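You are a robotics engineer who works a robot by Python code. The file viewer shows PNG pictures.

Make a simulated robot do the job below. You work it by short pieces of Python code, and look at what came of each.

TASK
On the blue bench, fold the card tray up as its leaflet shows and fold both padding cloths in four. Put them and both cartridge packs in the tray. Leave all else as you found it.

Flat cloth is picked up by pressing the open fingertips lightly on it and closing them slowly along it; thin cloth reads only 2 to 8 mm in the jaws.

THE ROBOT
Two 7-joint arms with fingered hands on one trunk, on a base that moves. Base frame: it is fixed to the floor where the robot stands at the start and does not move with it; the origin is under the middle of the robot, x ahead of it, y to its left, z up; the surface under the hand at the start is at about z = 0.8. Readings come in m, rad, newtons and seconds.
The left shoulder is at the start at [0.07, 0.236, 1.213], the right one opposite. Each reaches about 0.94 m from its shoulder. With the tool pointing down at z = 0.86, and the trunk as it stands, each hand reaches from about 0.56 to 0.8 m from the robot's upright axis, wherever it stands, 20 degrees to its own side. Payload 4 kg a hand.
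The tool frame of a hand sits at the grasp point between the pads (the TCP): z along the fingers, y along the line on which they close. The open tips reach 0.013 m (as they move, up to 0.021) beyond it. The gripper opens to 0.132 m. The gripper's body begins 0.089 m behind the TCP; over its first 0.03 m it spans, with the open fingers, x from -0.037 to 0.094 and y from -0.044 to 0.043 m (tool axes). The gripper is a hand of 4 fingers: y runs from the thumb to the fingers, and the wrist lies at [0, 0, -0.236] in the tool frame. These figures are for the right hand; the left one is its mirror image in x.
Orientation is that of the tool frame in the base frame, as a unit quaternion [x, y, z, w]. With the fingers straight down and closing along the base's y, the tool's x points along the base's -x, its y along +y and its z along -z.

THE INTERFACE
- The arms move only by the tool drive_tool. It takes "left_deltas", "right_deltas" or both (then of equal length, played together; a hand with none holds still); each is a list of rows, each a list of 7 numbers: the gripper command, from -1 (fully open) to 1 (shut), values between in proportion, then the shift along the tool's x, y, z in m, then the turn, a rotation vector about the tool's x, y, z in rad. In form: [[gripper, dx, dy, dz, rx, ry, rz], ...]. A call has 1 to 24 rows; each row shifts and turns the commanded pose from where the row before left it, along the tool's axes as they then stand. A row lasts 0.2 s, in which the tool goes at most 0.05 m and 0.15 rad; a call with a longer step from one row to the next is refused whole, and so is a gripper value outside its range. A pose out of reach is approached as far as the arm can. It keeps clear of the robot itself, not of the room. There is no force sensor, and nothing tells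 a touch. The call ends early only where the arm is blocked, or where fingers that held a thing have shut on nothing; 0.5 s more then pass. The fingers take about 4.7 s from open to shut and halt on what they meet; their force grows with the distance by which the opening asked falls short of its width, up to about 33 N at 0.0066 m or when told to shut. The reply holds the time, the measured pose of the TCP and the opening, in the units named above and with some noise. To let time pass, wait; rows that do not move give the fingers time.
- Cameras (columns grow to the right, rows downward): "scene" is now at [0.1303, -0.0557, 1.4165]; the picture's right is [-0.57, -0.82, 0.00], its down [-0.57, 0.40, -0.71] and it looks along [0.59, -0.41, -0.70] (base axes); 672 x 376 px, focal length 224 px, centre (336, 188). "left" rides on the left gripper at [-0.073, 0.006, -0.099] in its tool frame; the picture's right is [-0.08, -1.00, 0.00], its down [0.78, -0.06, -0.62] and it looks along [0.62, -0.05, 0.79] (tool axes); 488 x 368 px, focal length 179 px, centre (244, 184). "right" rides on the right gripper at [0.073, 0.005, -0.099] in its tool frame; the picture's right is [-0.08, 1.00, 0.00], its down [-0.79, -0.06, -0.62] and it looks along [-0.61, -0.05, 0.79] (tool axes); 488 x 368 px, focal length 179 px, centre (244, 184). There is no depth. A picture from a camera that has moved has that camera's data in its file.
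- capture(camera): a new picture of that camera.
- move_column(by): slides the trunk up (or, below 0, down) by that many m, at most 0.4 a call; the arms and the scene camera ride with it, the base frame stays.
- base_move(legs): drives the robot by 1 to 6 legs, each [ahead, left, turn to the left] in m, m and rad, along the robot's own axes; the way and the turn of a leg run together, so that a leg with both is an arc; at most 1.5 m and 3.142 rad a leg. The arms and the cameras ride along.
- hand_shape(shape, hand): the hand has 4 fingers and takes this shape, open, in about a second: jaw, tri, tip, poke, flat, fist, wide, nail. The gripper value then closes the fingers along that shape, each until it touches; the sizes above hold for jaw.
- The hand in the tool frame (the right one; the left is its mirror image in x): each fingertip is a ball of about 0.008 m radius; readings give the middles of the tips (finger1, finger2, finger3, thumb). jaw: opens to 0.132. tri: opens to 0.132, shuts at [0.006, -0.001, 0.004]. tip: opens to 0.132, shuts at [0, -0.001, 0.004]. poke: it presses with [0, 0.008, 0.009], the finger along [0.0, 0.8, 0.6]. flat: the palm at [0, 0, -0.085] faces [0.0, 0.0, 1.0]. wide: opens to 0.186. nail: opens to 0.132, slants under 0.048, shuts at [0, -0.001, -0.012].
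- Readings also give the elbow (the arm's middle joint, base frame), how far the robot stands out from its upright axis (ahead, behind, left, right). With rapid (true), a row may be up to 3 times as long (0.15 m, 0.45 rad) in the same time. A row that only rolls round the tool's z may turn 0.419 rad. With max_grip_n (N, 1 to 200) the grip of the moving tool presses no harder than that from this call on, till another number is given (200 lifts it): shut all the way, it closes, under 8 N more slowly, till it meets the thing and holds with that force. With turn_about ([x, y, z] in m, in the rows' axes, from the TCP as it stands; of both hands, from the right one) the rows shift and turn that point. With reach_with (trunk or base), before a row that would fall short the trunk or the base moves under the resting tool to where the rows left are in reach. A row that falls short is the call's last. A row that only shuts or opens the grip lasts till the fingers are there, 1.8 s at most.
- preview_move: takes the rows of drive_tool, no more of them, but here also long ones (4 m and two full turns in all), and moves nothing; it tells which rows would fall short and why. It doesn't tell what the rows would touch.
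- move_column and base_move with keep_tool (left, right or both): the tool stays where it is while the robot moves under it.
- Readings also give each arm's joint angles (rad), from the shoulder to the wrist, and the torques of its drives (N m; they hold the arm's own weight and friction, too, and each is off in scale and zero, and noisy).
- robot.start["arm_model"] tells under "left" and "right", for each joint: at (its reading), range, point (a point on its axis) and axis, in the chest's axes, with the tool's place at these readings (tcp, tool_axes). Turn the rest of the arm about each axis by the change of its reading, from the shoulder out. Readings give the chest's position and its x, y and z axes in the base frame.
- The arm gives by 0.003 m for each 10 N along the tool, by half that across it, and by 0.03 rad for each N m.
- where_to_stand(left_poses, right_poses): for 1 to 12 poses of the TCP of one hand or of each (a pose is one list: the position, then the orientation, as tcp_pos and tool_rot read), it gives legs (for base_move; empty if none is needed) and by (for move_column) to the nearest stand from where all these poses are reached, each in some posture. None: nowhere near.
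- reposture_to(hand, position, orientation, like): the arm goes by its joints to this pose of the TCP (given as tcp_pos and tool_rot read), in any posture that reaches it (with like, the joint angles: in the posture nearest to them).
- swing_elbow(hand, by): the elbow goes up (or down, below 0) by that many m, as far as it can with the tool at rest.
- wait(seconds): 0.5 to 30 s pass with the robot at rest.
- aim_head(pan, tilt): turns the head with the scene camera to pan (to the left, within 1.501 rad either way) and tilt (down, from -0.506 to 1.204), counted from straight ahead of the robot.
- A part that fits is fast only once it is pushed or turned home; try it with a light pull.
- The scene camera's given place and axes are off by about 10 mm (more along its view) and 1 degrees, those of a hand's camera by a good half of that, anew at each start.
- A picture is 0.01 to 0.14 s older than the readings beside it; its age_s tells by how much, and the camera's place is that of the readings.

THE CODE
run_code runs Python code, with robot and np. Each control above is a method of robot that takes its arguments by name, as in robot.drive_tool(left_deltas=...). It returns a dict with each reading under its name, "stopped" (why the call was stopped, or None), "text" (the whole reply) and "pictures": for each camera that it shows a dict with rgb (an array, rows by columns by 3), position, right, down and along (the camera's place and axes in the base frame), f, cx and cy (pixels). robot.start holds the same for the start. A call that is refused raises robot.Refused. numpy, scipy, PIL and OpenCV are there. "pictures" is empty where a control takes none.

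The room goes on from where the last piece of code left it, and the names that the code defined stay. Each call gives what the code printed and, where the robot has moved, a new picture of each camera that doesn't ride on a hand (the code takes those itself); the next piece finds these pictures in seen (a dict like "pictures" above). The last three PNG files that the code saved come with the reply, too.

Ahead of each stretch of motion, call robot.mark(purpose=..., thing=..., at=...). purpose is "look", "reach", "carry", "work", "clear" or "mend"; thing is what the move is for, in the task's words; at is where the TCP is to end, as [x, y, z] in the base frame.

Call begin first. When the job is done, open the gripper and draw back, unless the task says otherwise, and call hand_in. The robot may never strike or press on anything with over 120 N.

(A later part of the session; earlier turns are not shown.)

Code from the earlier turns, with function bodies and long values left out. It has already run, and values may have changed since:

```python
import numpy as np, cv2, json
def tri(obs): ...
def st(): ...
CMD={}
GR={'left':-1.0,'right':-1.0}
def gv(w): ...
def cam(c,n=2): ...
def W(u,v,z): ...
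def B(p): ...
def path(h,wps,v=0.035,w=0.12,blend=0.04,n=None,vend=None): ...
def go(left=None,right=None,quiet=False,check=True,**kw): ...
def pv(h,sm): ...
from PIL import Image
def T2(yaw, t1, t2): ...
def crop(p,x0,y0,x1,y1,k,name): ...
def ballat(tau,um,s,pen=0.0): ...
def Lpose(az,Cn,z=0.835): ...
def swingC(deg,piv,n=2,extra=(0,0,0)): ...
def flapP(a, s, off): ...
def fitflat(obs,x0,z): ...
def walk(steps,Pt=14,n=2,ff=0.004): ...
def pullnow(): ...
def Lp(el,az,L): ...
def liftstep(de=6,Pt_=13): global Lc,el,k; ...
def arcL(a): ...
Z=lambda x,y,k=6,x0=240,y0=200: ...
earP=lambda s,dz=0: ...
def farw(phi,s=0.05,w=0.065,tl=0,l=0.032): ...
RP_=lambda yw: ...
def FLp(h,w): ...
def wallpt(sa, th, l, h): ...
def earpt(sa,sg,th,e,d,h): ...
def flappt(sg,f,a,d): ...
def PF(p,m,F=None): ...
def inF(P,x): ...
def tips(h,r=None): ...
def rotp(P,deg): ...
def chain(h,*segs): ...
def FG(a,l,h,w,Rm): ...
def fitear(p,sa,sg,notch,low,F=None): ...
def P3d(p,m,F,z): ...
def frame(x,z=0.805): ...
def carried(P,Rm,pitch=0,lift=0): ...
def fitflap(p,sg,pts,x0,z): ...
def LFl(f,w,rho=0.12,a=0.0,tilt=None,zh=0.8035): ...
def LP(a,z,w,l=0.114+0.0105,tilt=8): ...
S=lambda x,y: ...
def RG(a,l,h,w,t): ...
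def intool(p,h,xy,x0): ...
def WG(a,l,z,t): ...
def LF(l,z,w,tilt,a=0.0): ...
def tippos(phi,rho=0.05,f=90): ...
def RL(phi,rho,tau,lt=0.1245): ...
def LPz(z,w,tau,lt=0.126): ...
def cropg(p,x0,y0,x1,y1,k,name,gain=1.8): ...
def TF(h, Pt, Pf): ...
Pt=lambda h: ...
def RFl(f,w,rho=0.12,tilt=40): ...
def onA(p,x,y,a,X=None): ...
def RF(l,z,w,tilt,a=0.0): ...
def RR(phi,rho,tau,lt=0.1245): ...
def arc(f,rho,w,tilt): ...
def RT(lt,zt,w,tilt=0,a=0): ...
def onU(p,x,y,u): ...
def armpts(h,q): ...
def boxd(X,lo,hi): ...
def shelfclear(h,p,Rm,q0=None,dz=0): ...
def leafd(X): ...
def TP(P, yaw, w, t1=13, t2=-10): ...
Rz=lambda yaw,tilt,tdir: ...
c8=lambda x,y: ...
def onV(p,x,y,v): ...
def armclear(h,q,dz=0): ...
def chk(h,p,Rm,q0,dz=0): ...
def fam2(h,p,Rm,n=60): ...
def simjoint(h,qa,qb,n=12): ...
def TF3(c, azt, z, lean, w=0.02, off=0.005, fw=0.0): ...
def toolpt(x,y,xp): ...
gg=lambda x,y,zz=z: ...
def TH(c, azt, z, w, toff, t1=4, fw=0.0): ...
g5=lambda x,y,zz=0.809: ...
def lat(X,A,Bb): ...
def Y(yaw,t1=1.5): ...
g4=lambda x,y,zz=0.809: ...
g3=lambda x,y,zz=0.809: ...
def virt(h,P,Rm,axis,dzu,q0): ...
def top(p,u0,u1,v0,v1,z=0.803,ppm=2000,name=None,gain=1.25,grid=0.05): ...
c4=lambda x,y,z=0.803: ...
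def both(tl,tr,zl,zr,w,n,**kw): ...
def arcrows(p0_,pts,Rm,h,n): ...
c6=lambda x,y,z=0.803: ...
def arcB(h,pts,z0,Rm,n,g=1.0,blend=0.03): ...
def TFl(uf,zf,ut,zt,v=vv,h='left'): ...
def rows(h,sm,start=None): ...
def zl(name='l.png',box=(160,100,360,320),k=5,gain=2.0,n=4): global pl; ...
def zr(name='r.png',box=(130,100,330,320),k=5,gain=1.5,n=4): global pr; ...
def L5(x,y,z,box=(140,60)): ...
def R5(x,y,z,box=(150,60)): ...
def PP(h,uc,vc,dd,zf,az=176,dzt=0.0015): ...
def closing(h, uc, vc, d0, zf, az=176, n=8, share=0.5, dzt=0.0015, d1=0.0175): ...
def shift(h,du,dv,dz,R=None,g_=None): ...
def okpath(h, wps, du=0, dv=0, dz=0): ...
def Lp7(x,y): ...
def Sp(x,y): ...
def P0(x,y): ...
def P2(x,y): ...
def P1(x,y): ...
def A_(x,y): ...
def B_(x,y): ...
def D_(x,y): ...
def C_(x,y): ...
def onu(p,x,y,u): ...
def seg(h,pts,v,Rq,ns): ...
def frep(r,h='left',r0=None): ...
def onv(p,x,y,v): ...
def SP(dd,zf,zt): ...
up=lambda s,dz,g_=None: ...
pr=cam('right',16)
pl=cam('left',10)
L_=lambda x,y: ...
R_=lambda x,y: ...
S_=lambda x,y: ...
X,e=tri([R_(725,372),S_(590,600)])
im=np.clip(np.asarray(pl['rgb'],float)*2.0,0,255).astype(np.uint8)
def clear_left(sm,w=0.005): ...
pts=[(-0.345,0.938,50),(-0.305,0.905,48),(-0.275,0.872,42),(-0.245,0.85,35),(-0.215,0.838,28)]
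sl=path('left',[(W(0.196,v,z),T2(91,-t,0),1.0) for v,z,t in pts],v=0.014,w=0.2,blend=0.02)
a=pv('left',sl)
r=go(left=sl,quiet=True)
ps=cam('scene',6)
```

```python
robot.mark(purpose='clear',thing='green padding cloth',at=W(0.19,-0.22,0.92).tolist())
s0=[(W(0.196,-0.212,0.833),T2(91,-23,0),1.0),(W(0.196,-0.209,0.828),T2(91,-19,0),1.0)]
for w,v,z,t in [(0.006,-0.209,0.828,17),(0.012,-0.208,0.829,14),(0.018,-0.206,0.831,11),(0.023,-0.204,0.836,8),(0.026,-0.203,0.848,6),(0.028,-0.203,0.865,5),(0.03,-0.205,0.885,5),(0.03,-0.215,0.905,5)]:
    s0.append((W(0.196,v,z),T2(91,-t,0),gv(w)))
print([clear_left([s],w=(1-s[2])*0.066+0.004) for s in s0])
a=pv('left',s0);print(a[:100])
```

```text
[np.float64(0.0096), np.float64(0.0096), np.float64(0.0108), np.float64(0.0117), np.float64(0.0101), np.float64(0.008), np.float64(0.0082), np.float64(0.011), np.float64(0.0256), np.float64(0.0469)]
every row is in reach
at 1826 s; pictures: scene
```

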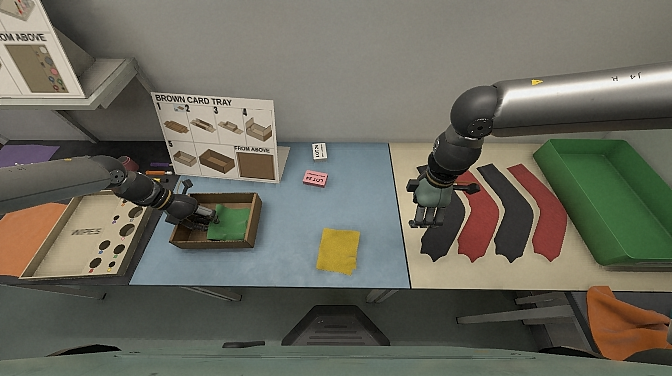

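```python
r=go(left=s0,quiet=True);frep(r)
zl('l.png',box=(120,40,440,300),k=4,gain=1.6,n=6)
top(pl,0.10,0.30,-0.36,-0.11,z=0.81,ppm=4500,name='r.png',gain=1.6,grid=0.025);
ps=cam('scene',6);crop(ps,155,160,285,270,8,'s.png')
```

```text
left F [-0.4  2.6  9.8] err [ 0.  -0.3 -0.7] tips z [0.8975, 0.8979, 0.8974, 0.9038] loc dz [-0.6 -0.3  0.2 -1.3] w 0.0302
at 1829 s; pictures: scene, l.png, r.png, s.png
```

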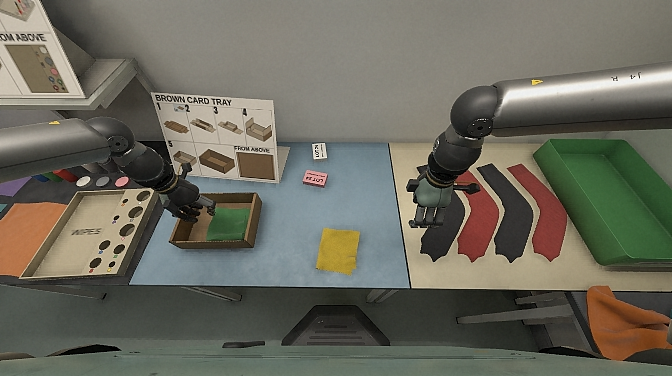

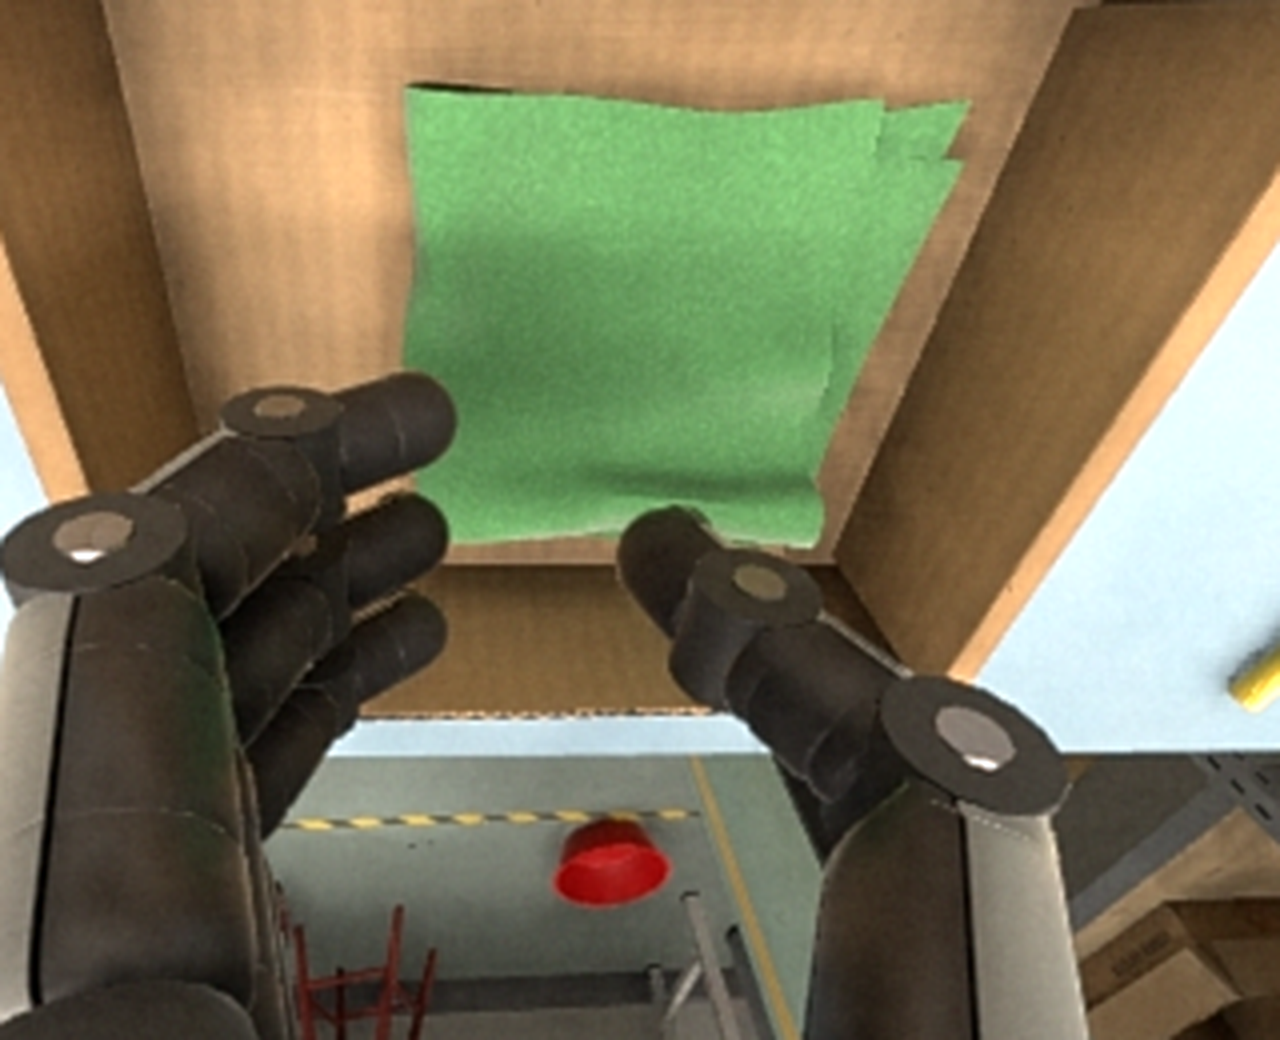

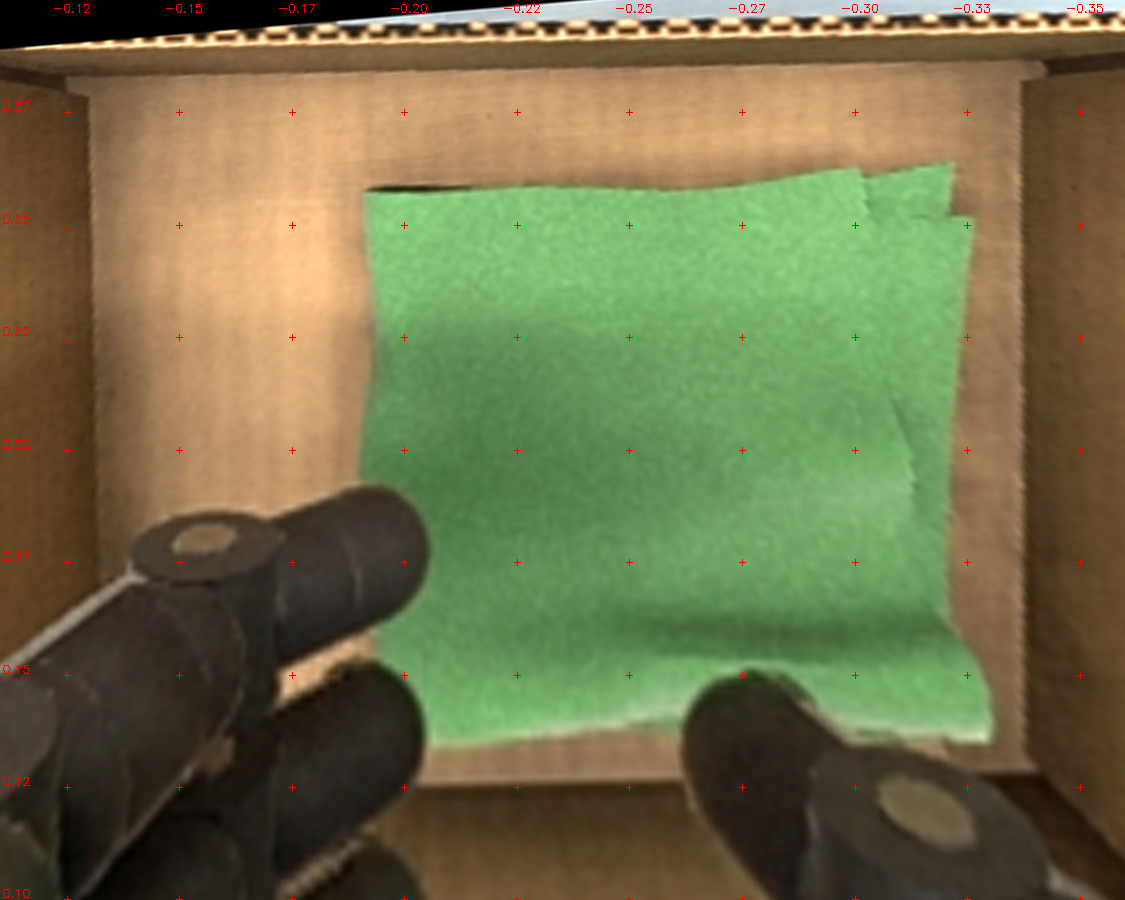

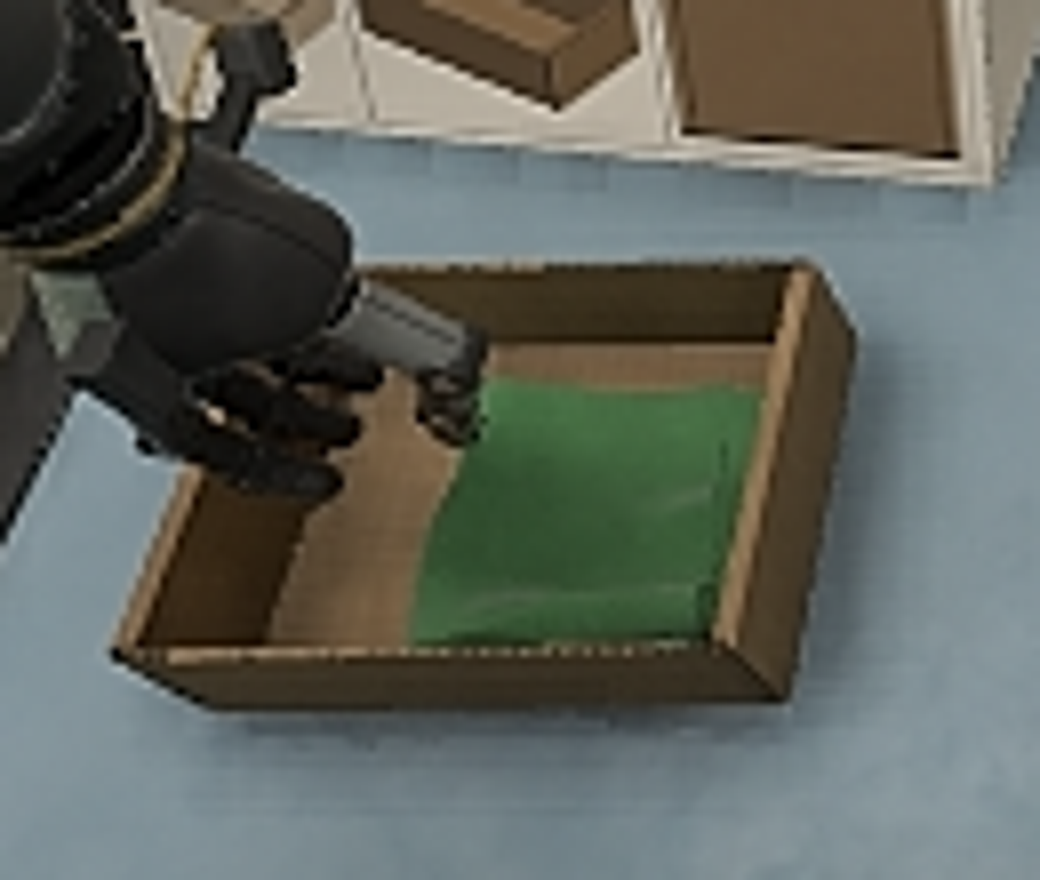

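```python
robot.mark(purpose='reach',thing='yellow padding cloth',at=W(0.121,-0.577,0.82).tolist())
p1,R1,g1=PP('left',0.121,-0.576,0.047,0.85,az=82,dzt=-0.002)
sl=path('left',[(W(0.175,-0.33,0.925),T2(88,-5,0),g1),(W(0.135,-0.52,0.905),T2(84,-4,0),g1),(p1,R1,g1)],v=0.035,w=0.11,blend=0.05)
a=pv('left',sl);print(len(sl),a[:100]);assert a.startswith('every')
r=go(left=sl,quiet=True);rl1=r
print([np.round(B(t),4) for t in tips('left')])
zl('l.png',box=(120,20,460,300),k=4,gain=1.3,n=6)
top(pl,0.02,0.22,-0.72,-0.50,z=0.81,ppm=5000,name='s.png',gain=1.3,grid=0.025);
```

```text
14 every row is in reach
[array([ 0.1486, -0.5578,  0.8501]), array([ 0.1252, -0.553 ,  0.8506]), array([ 0.1025, -0.5497,  0.8502]), array([ 0.1183, -0.6   ,  0.8535])]
at 1832 s; pictures: scene, l.png, s.png
```

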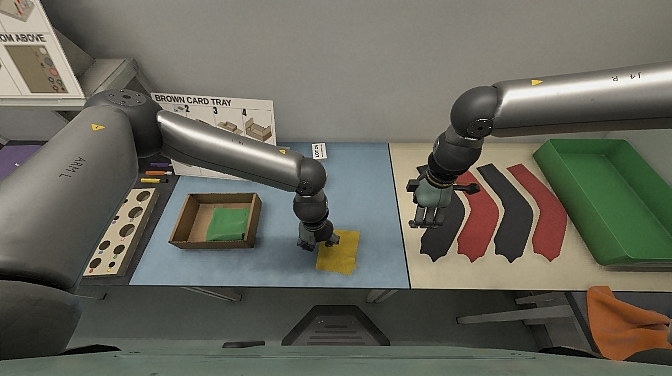

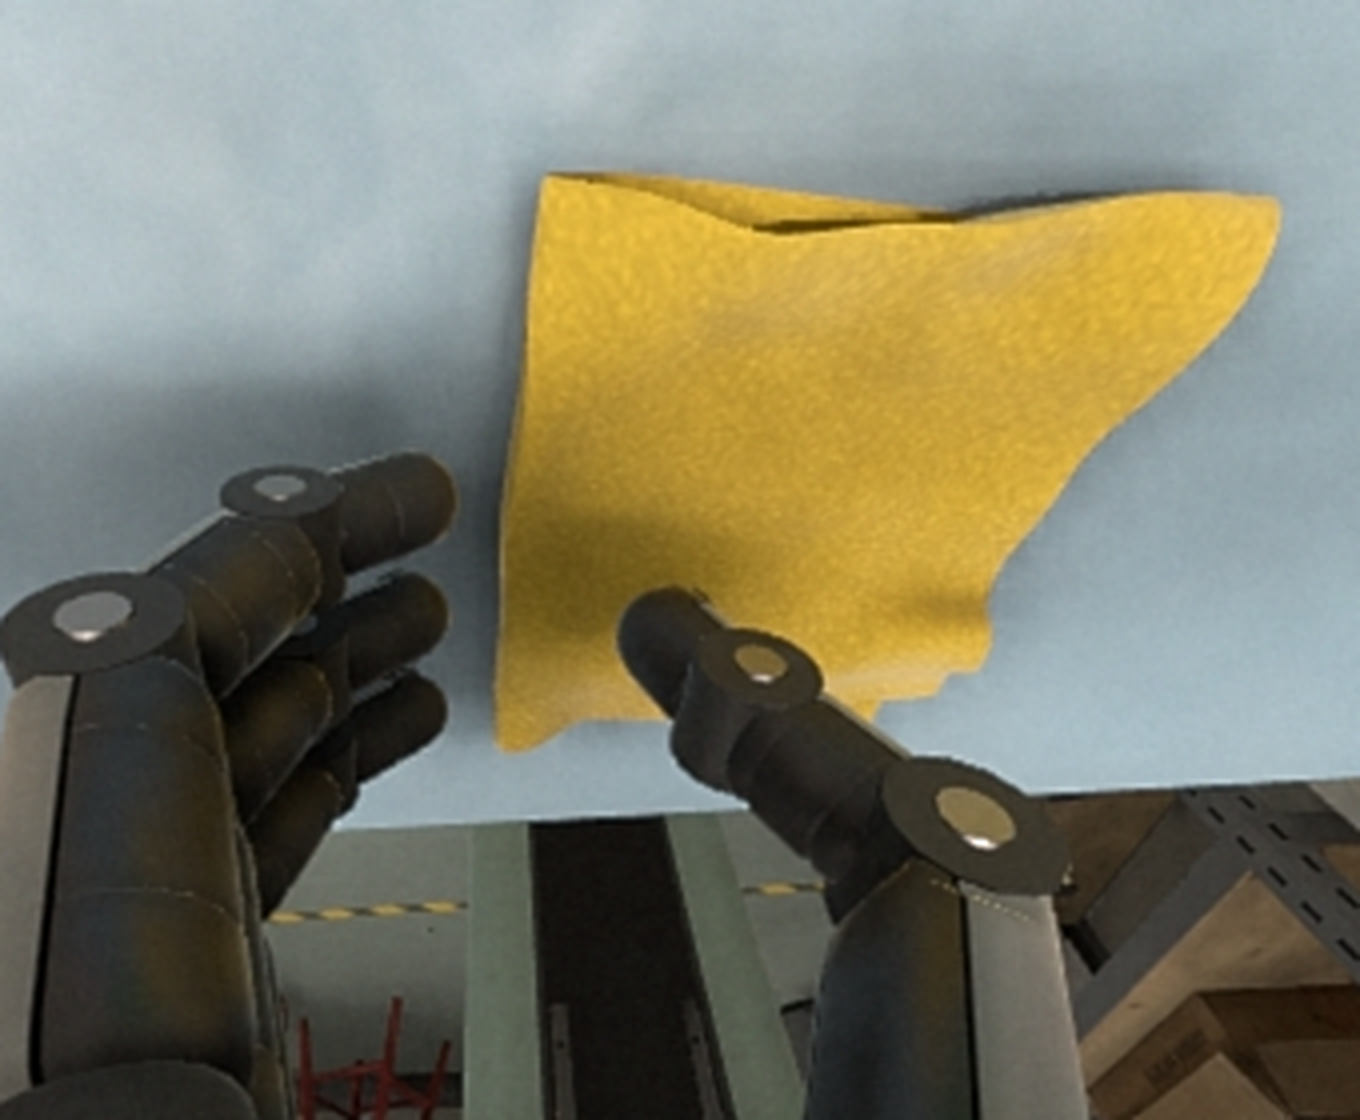

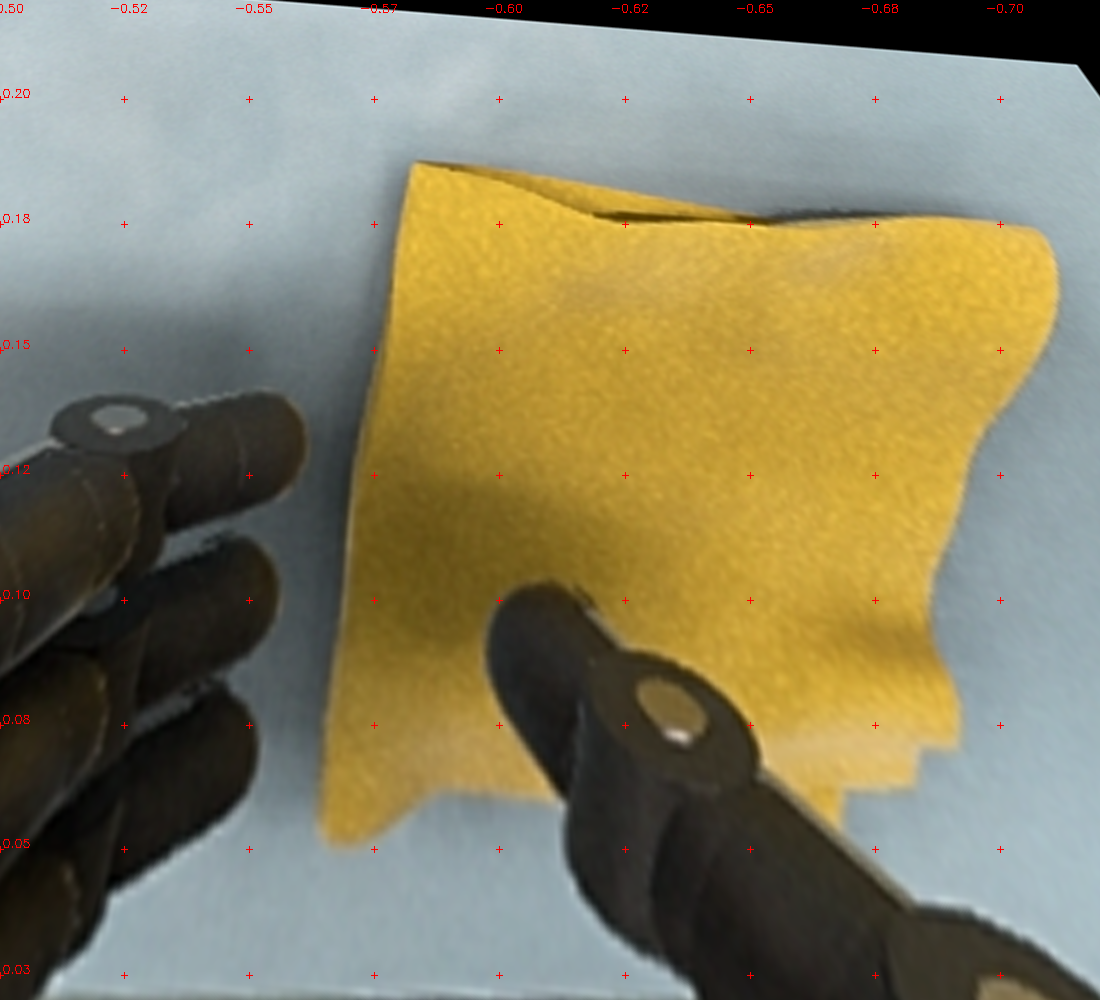

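```python
uc,vc=0.122,-0.5755
sl=[PP('left',uc,vc,0.047,z,az=82,dzt=-0.0008) for z in (0.84,0.829,0.82,0.815,0.8125)]
r=go(left=sl,quiet=True);frep(r)
```

```text
left F [ 0.  -0.1  3.7] err [ 0.5 -0.1  0.8] tips z [0.8134, 0.8139, 0.8133, 0.8149] loc dz [0.  0.  0.  0.5] w 0.0304
at 1834 s; pictures: scene
```

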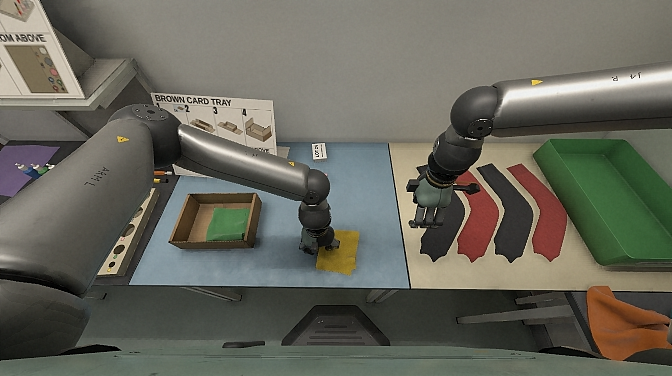

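```python
robot.mark(purpose='work',thing='yellow padding cloth, pinch its fold',at=W(0.121,-0.581,0.817).tolist())
cl=closing('left',uc,vc,0.047,0.8125,az=82,n=8,share=0.7,dzt=-0.0008)
sl=cl[:5]+[up(cl[5],0.0003),up(cl[6],0.0006),up(cl[7],0.001),up(cl[7],0.001,1.0),up(cl[7],0.001,1.0)]
r=go(left=sl,quiet=True,max_grip_n=8);frep(r)
print(np.round(r['left_fingertips'],4).tolist())
zl('l.png',box=(150,60,400,280),k=5,gain=1.4,n=6)
```

```text
left F [0.1 0.1 0.4] err [ 0.6  0.3 -0.2] tips z [0.8143, 0.8146, 0.8142, 0.8175] loc dz [-0.9 -0.8 -0.9 -2. ] w 0.0073
[[-0.023, 0.0088, 0.004], [0.0001, 0.0111, 0.0036], [0.0226, 0.0104, 0.004], [0.0, -0.0073, 0.0007]]
at 1837 s; pictures: scene, l.png
```

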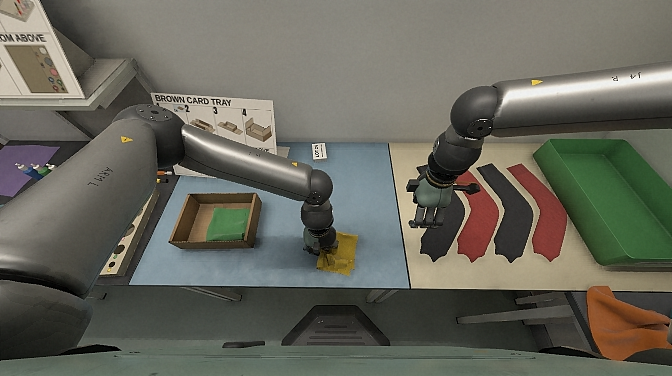

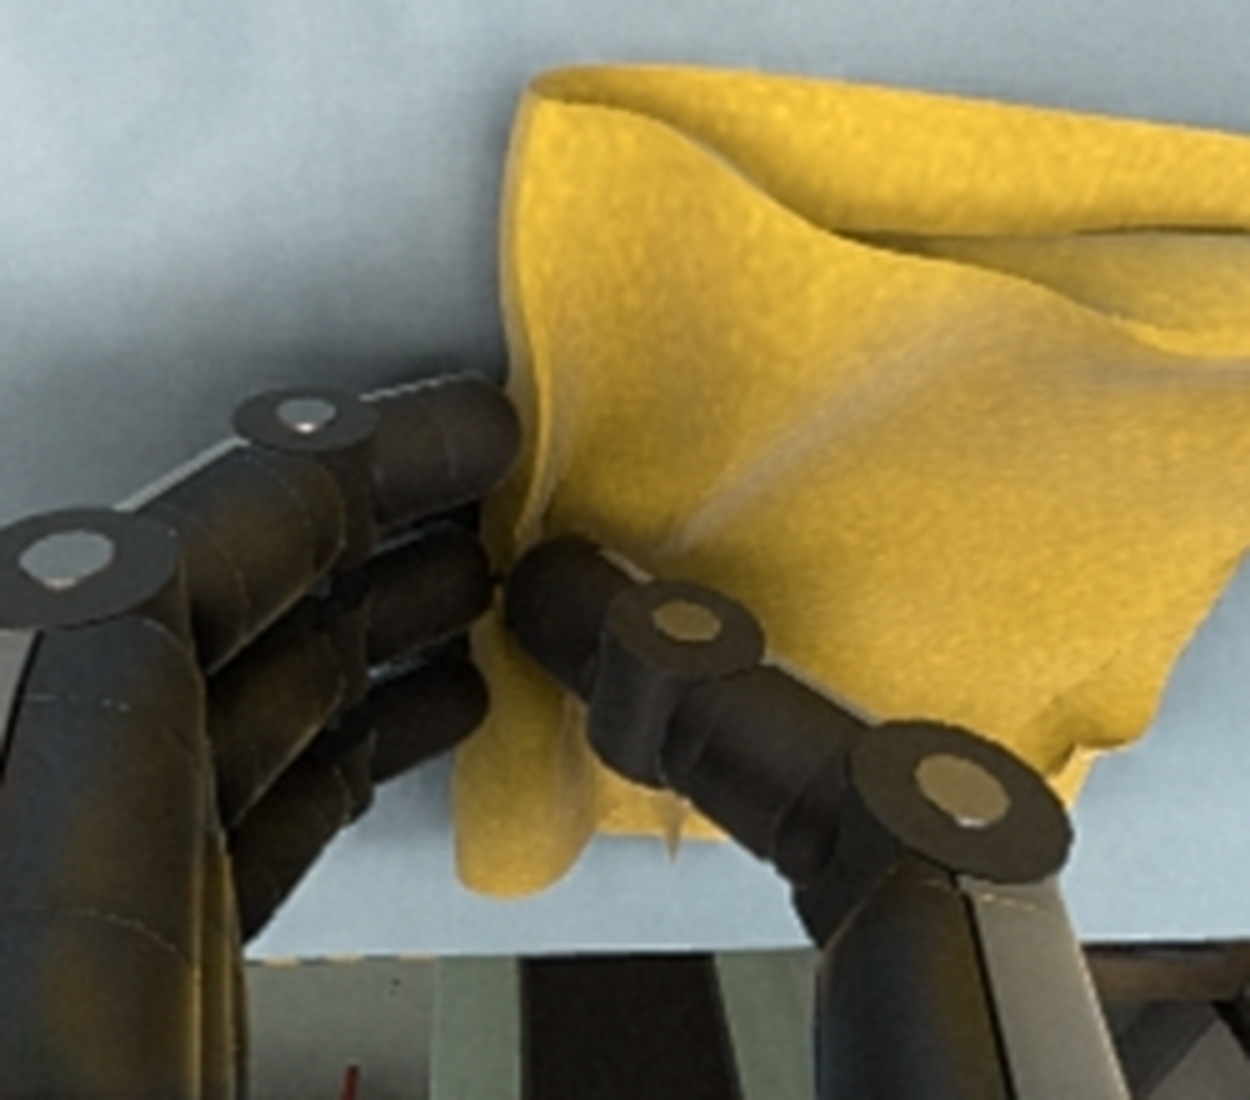

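```python
zl('l.png',box=(220,140,290,230),k=13,gain=2.6,n=20)
ps=cam('scene',12)
top(ps,0.02,0.22,-0.74,-0.52,z=0.81,ppm=5000,name='s.png',gain=1.4,grid=0.025);
zr('r.png',box=(230,170,330,260),k=11,gain=1.4,n=12)
```

```text
at 1838 s; pictures: l.png, s.png, r.png
```

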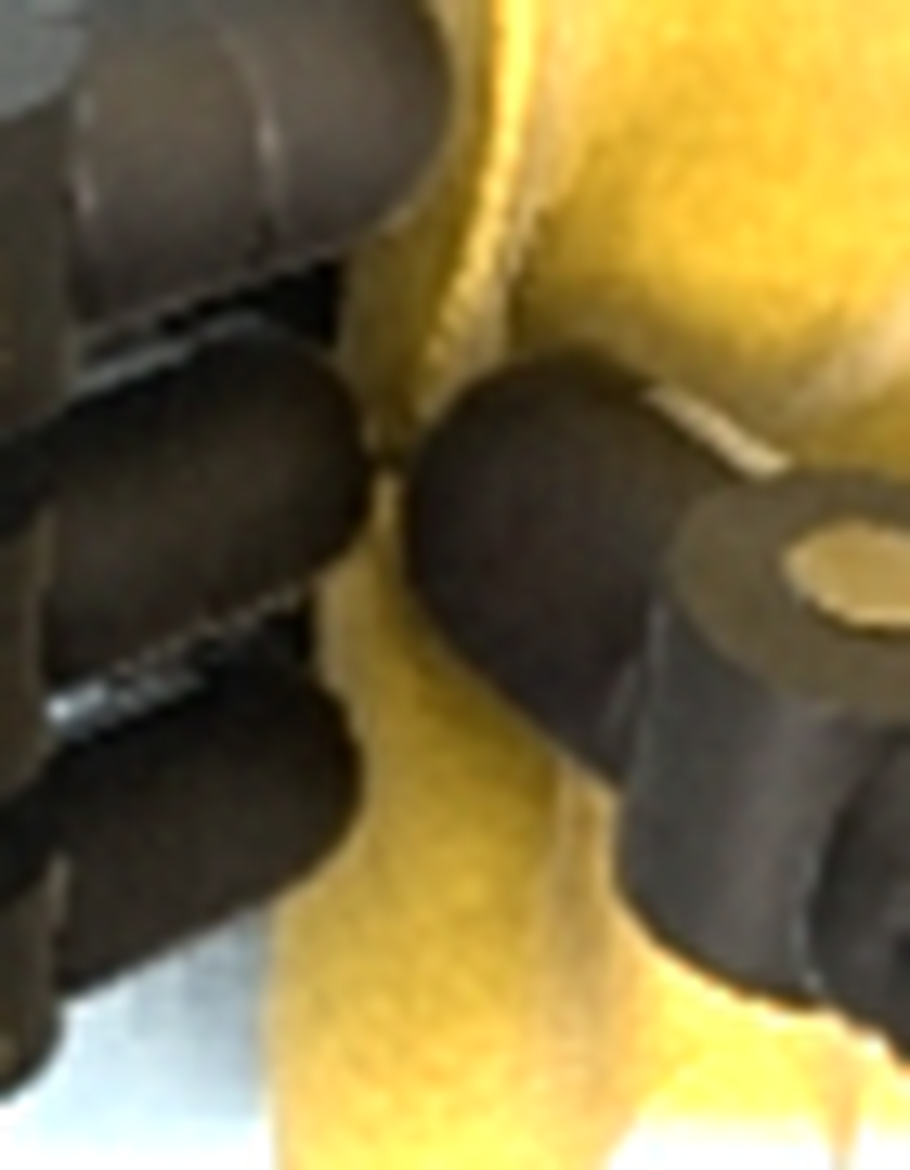

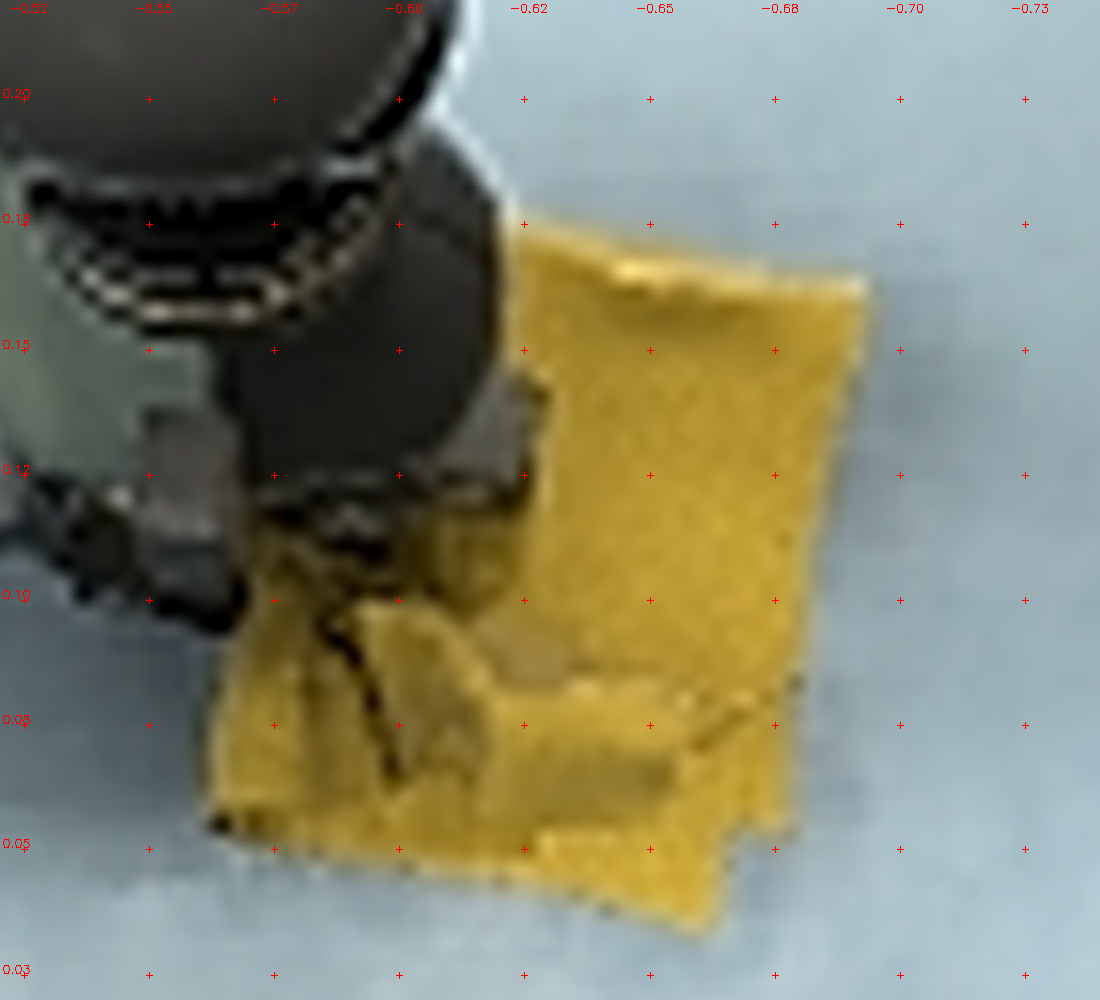

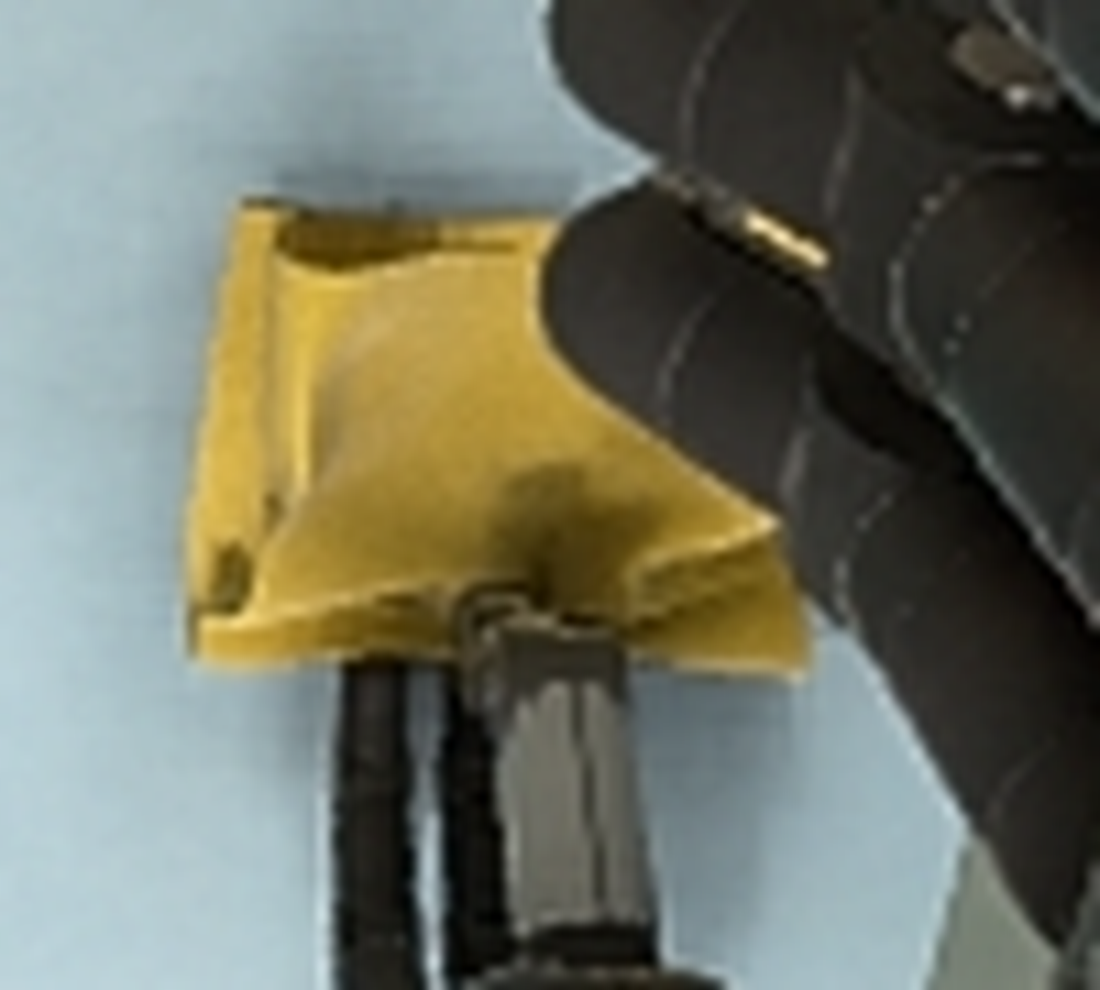

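```python
robot.mark(purpose='mend',thing='yellow padding cloth, smooth the bunched top layer',at=W(0.121,-0.582,0.817).tolist())
e82=np.array([np.cos(np.radians(82)),np.sin(np.radians(82))])
tf=[B(t) for t in tips('left')];print(np.round(tf,4))
c0=(tf[1][:2]+tf[3][:2])/2
def SQ(ft,th,zf,zt):
    a=c0+e82*ft;b=c0-e82*th
    return TF('left',W(b[0],b[1],zt),W(a[0],a[1],zf))
sl=[SQ(0.009+0.0035*i,0.009+0.0036*i,0.8132,0.8136) for i in range(1,7)]
r=go(left=sl,quiet=True,max_grip_n=8);frep(r)
zl('l.png',box=(150,60,440,280),k=4,gain=1.4,n=6)
ps=cam('scene',12)
top(ps,0.02,0.22,-0.74,-0.52,z=0.81,ppm=5000,name='s.png',gain=1.4,grid=0.025);
zr('r.png',box=(230,170,330,260),k=11,gain=1.4,n=12)
print(np.round([B(t) for t in tips('left')],4))
```

```text
[[ 0.1459 -0.5747  0.8143]
 [ 0.1233 -0.5693  0.8146]
 [ 0.1009 -0.5669  0.8142]
 [ 0.1209 -0.5875  0.8175]]
left F [0.1 0.7 2.6] err [ 0.7  0.9 -0. ] tips z [0.8121, 0.8118, 0.8131, 0.8142] loc dz [1.1 2.  0.2 0.6] w 0.0463
[[ 0.1497 -0.5522  0.8121]
 [ 0.1274 -0.5492  0.8118]
 [ 0.1043 -0.5459  0.8131]
 [ 0.118  -0.6131  0.8142]]
at 1840 s; pictures: scene, l.png, s.png, r.png
```

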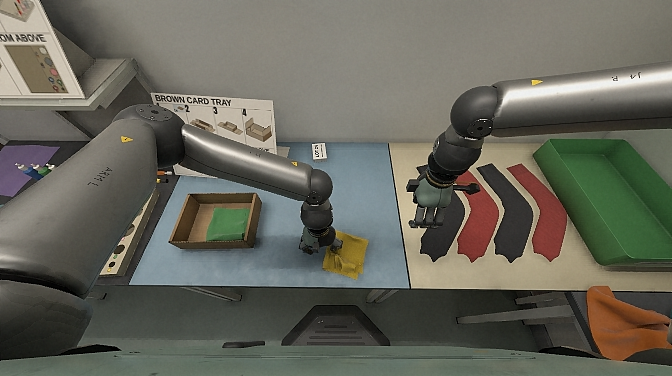

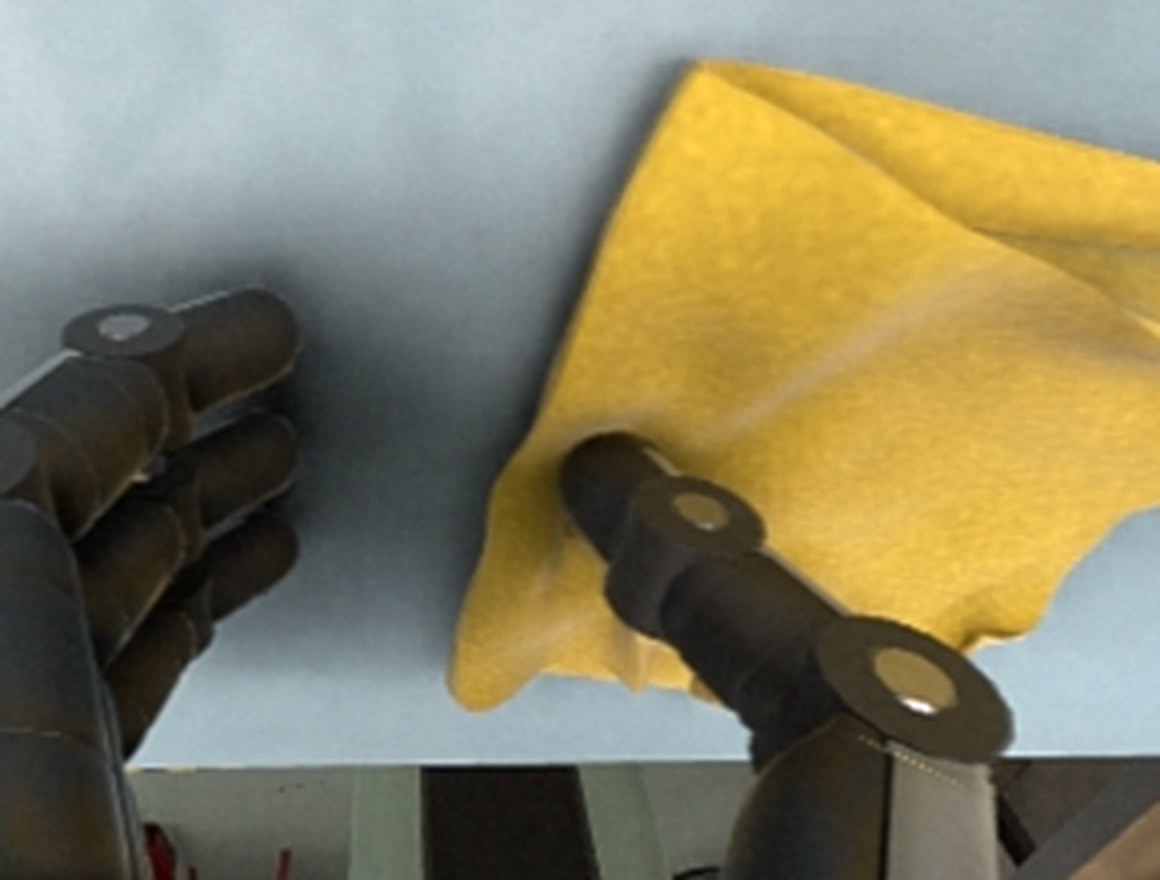

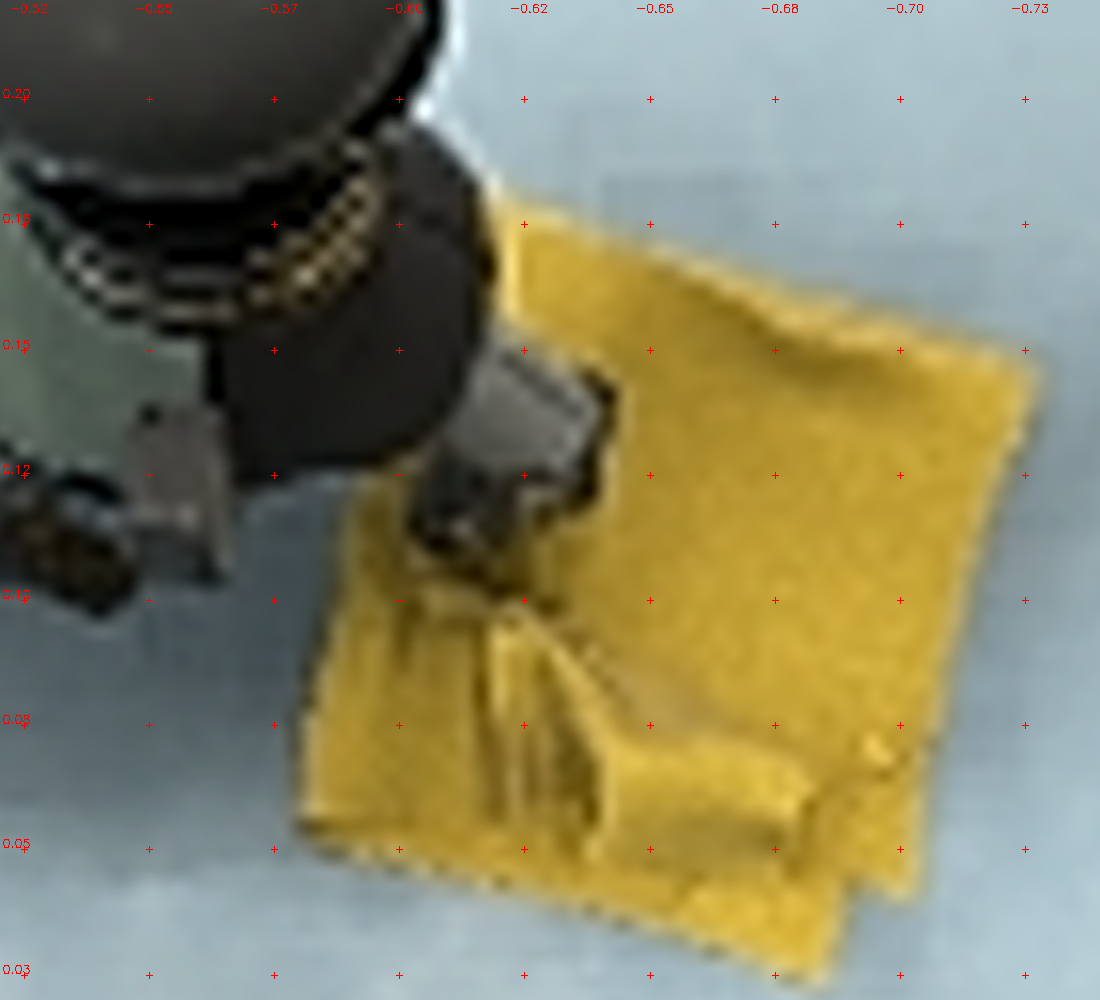

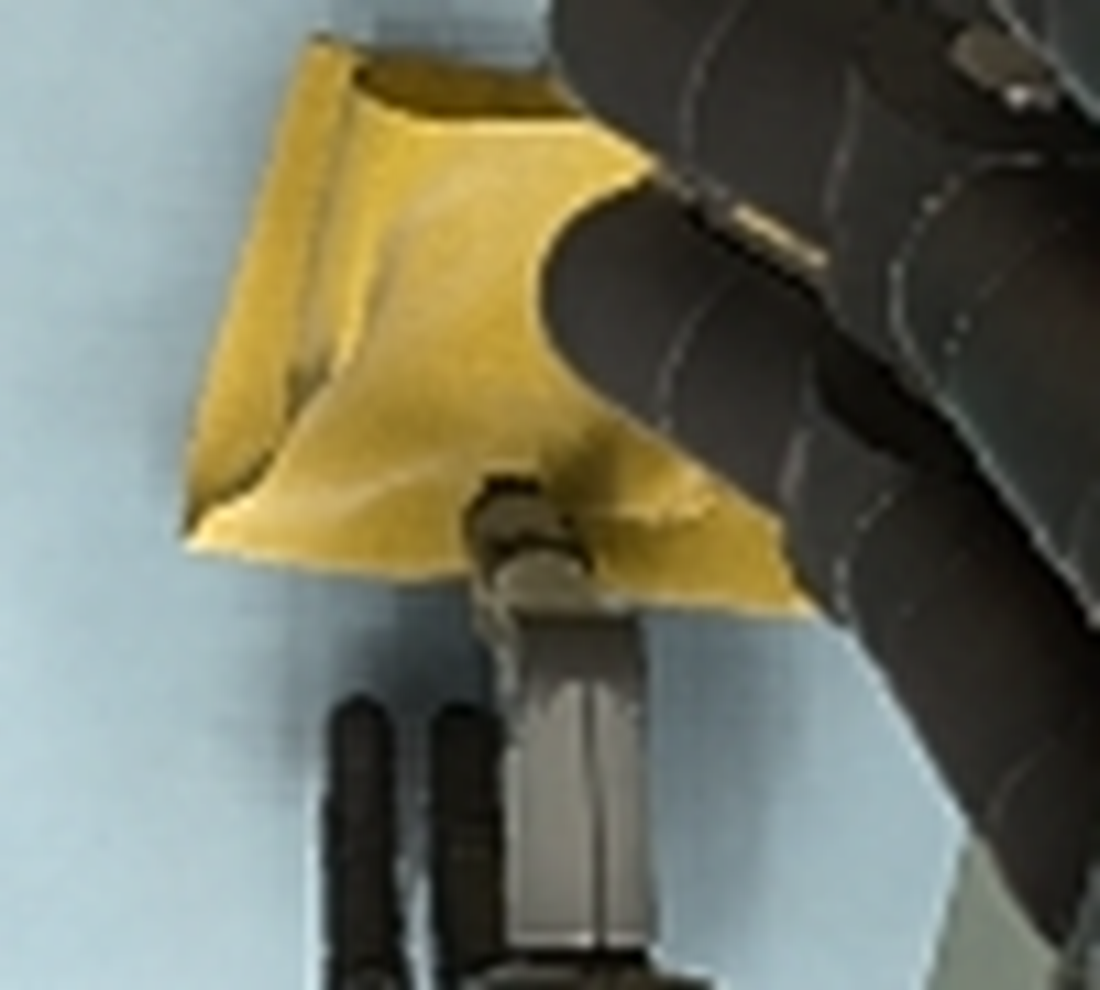

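```python
p,Rm=CMD['left'];g_=GR['left']
p1,R1,g1=PP('left',0.118,-0.605,0.052,0.85,az=76,dzt=-0.002)
sl=[(p+np.array([0,0,0.006]),Rm,g_),(p+np.array([0,0,0.016]),Rm,g_)]
r=go(left=sl+[((p+np.array([0,0,0.028]))*0.6+p1*0.4+np.array([0,0,-0.003]),T2(80,-1.5,0),g_),(p1*0.85+0.15*(p+np.array([0,0,0.034])),T2(77,-1.5,0),(g_+g1)/2),(p1,R1,g1)],quiet=True);rl1=r
zl('l.png',box=(150,40,460,280),k=4,gain=1.3,n=8)
top(pl,0.02,0.22,-0.75,-0.53,z=0.81,ppm=5000,name='r.png',gain=1.3,grid=0.025);
ps=cam('scene',12)
top(ps,0.02,0.22,-0.75,-0.53,z=0.81,ppm=5000,name='s.png',gain=1.4,grid=0.025);
print(np.round([B(t) for t in tips('left')],4))
```

```text
[[ 0.1481 -0.5839  0.8496]
 [ 0.1257 -0.5795  0.8495]
 [ 0.1035 -0.5739  0.8505]
 [ 0.1139 -0.6294  0.8536]]
at 1841 s; pictures: scene, l.png, r.png, s.png
```

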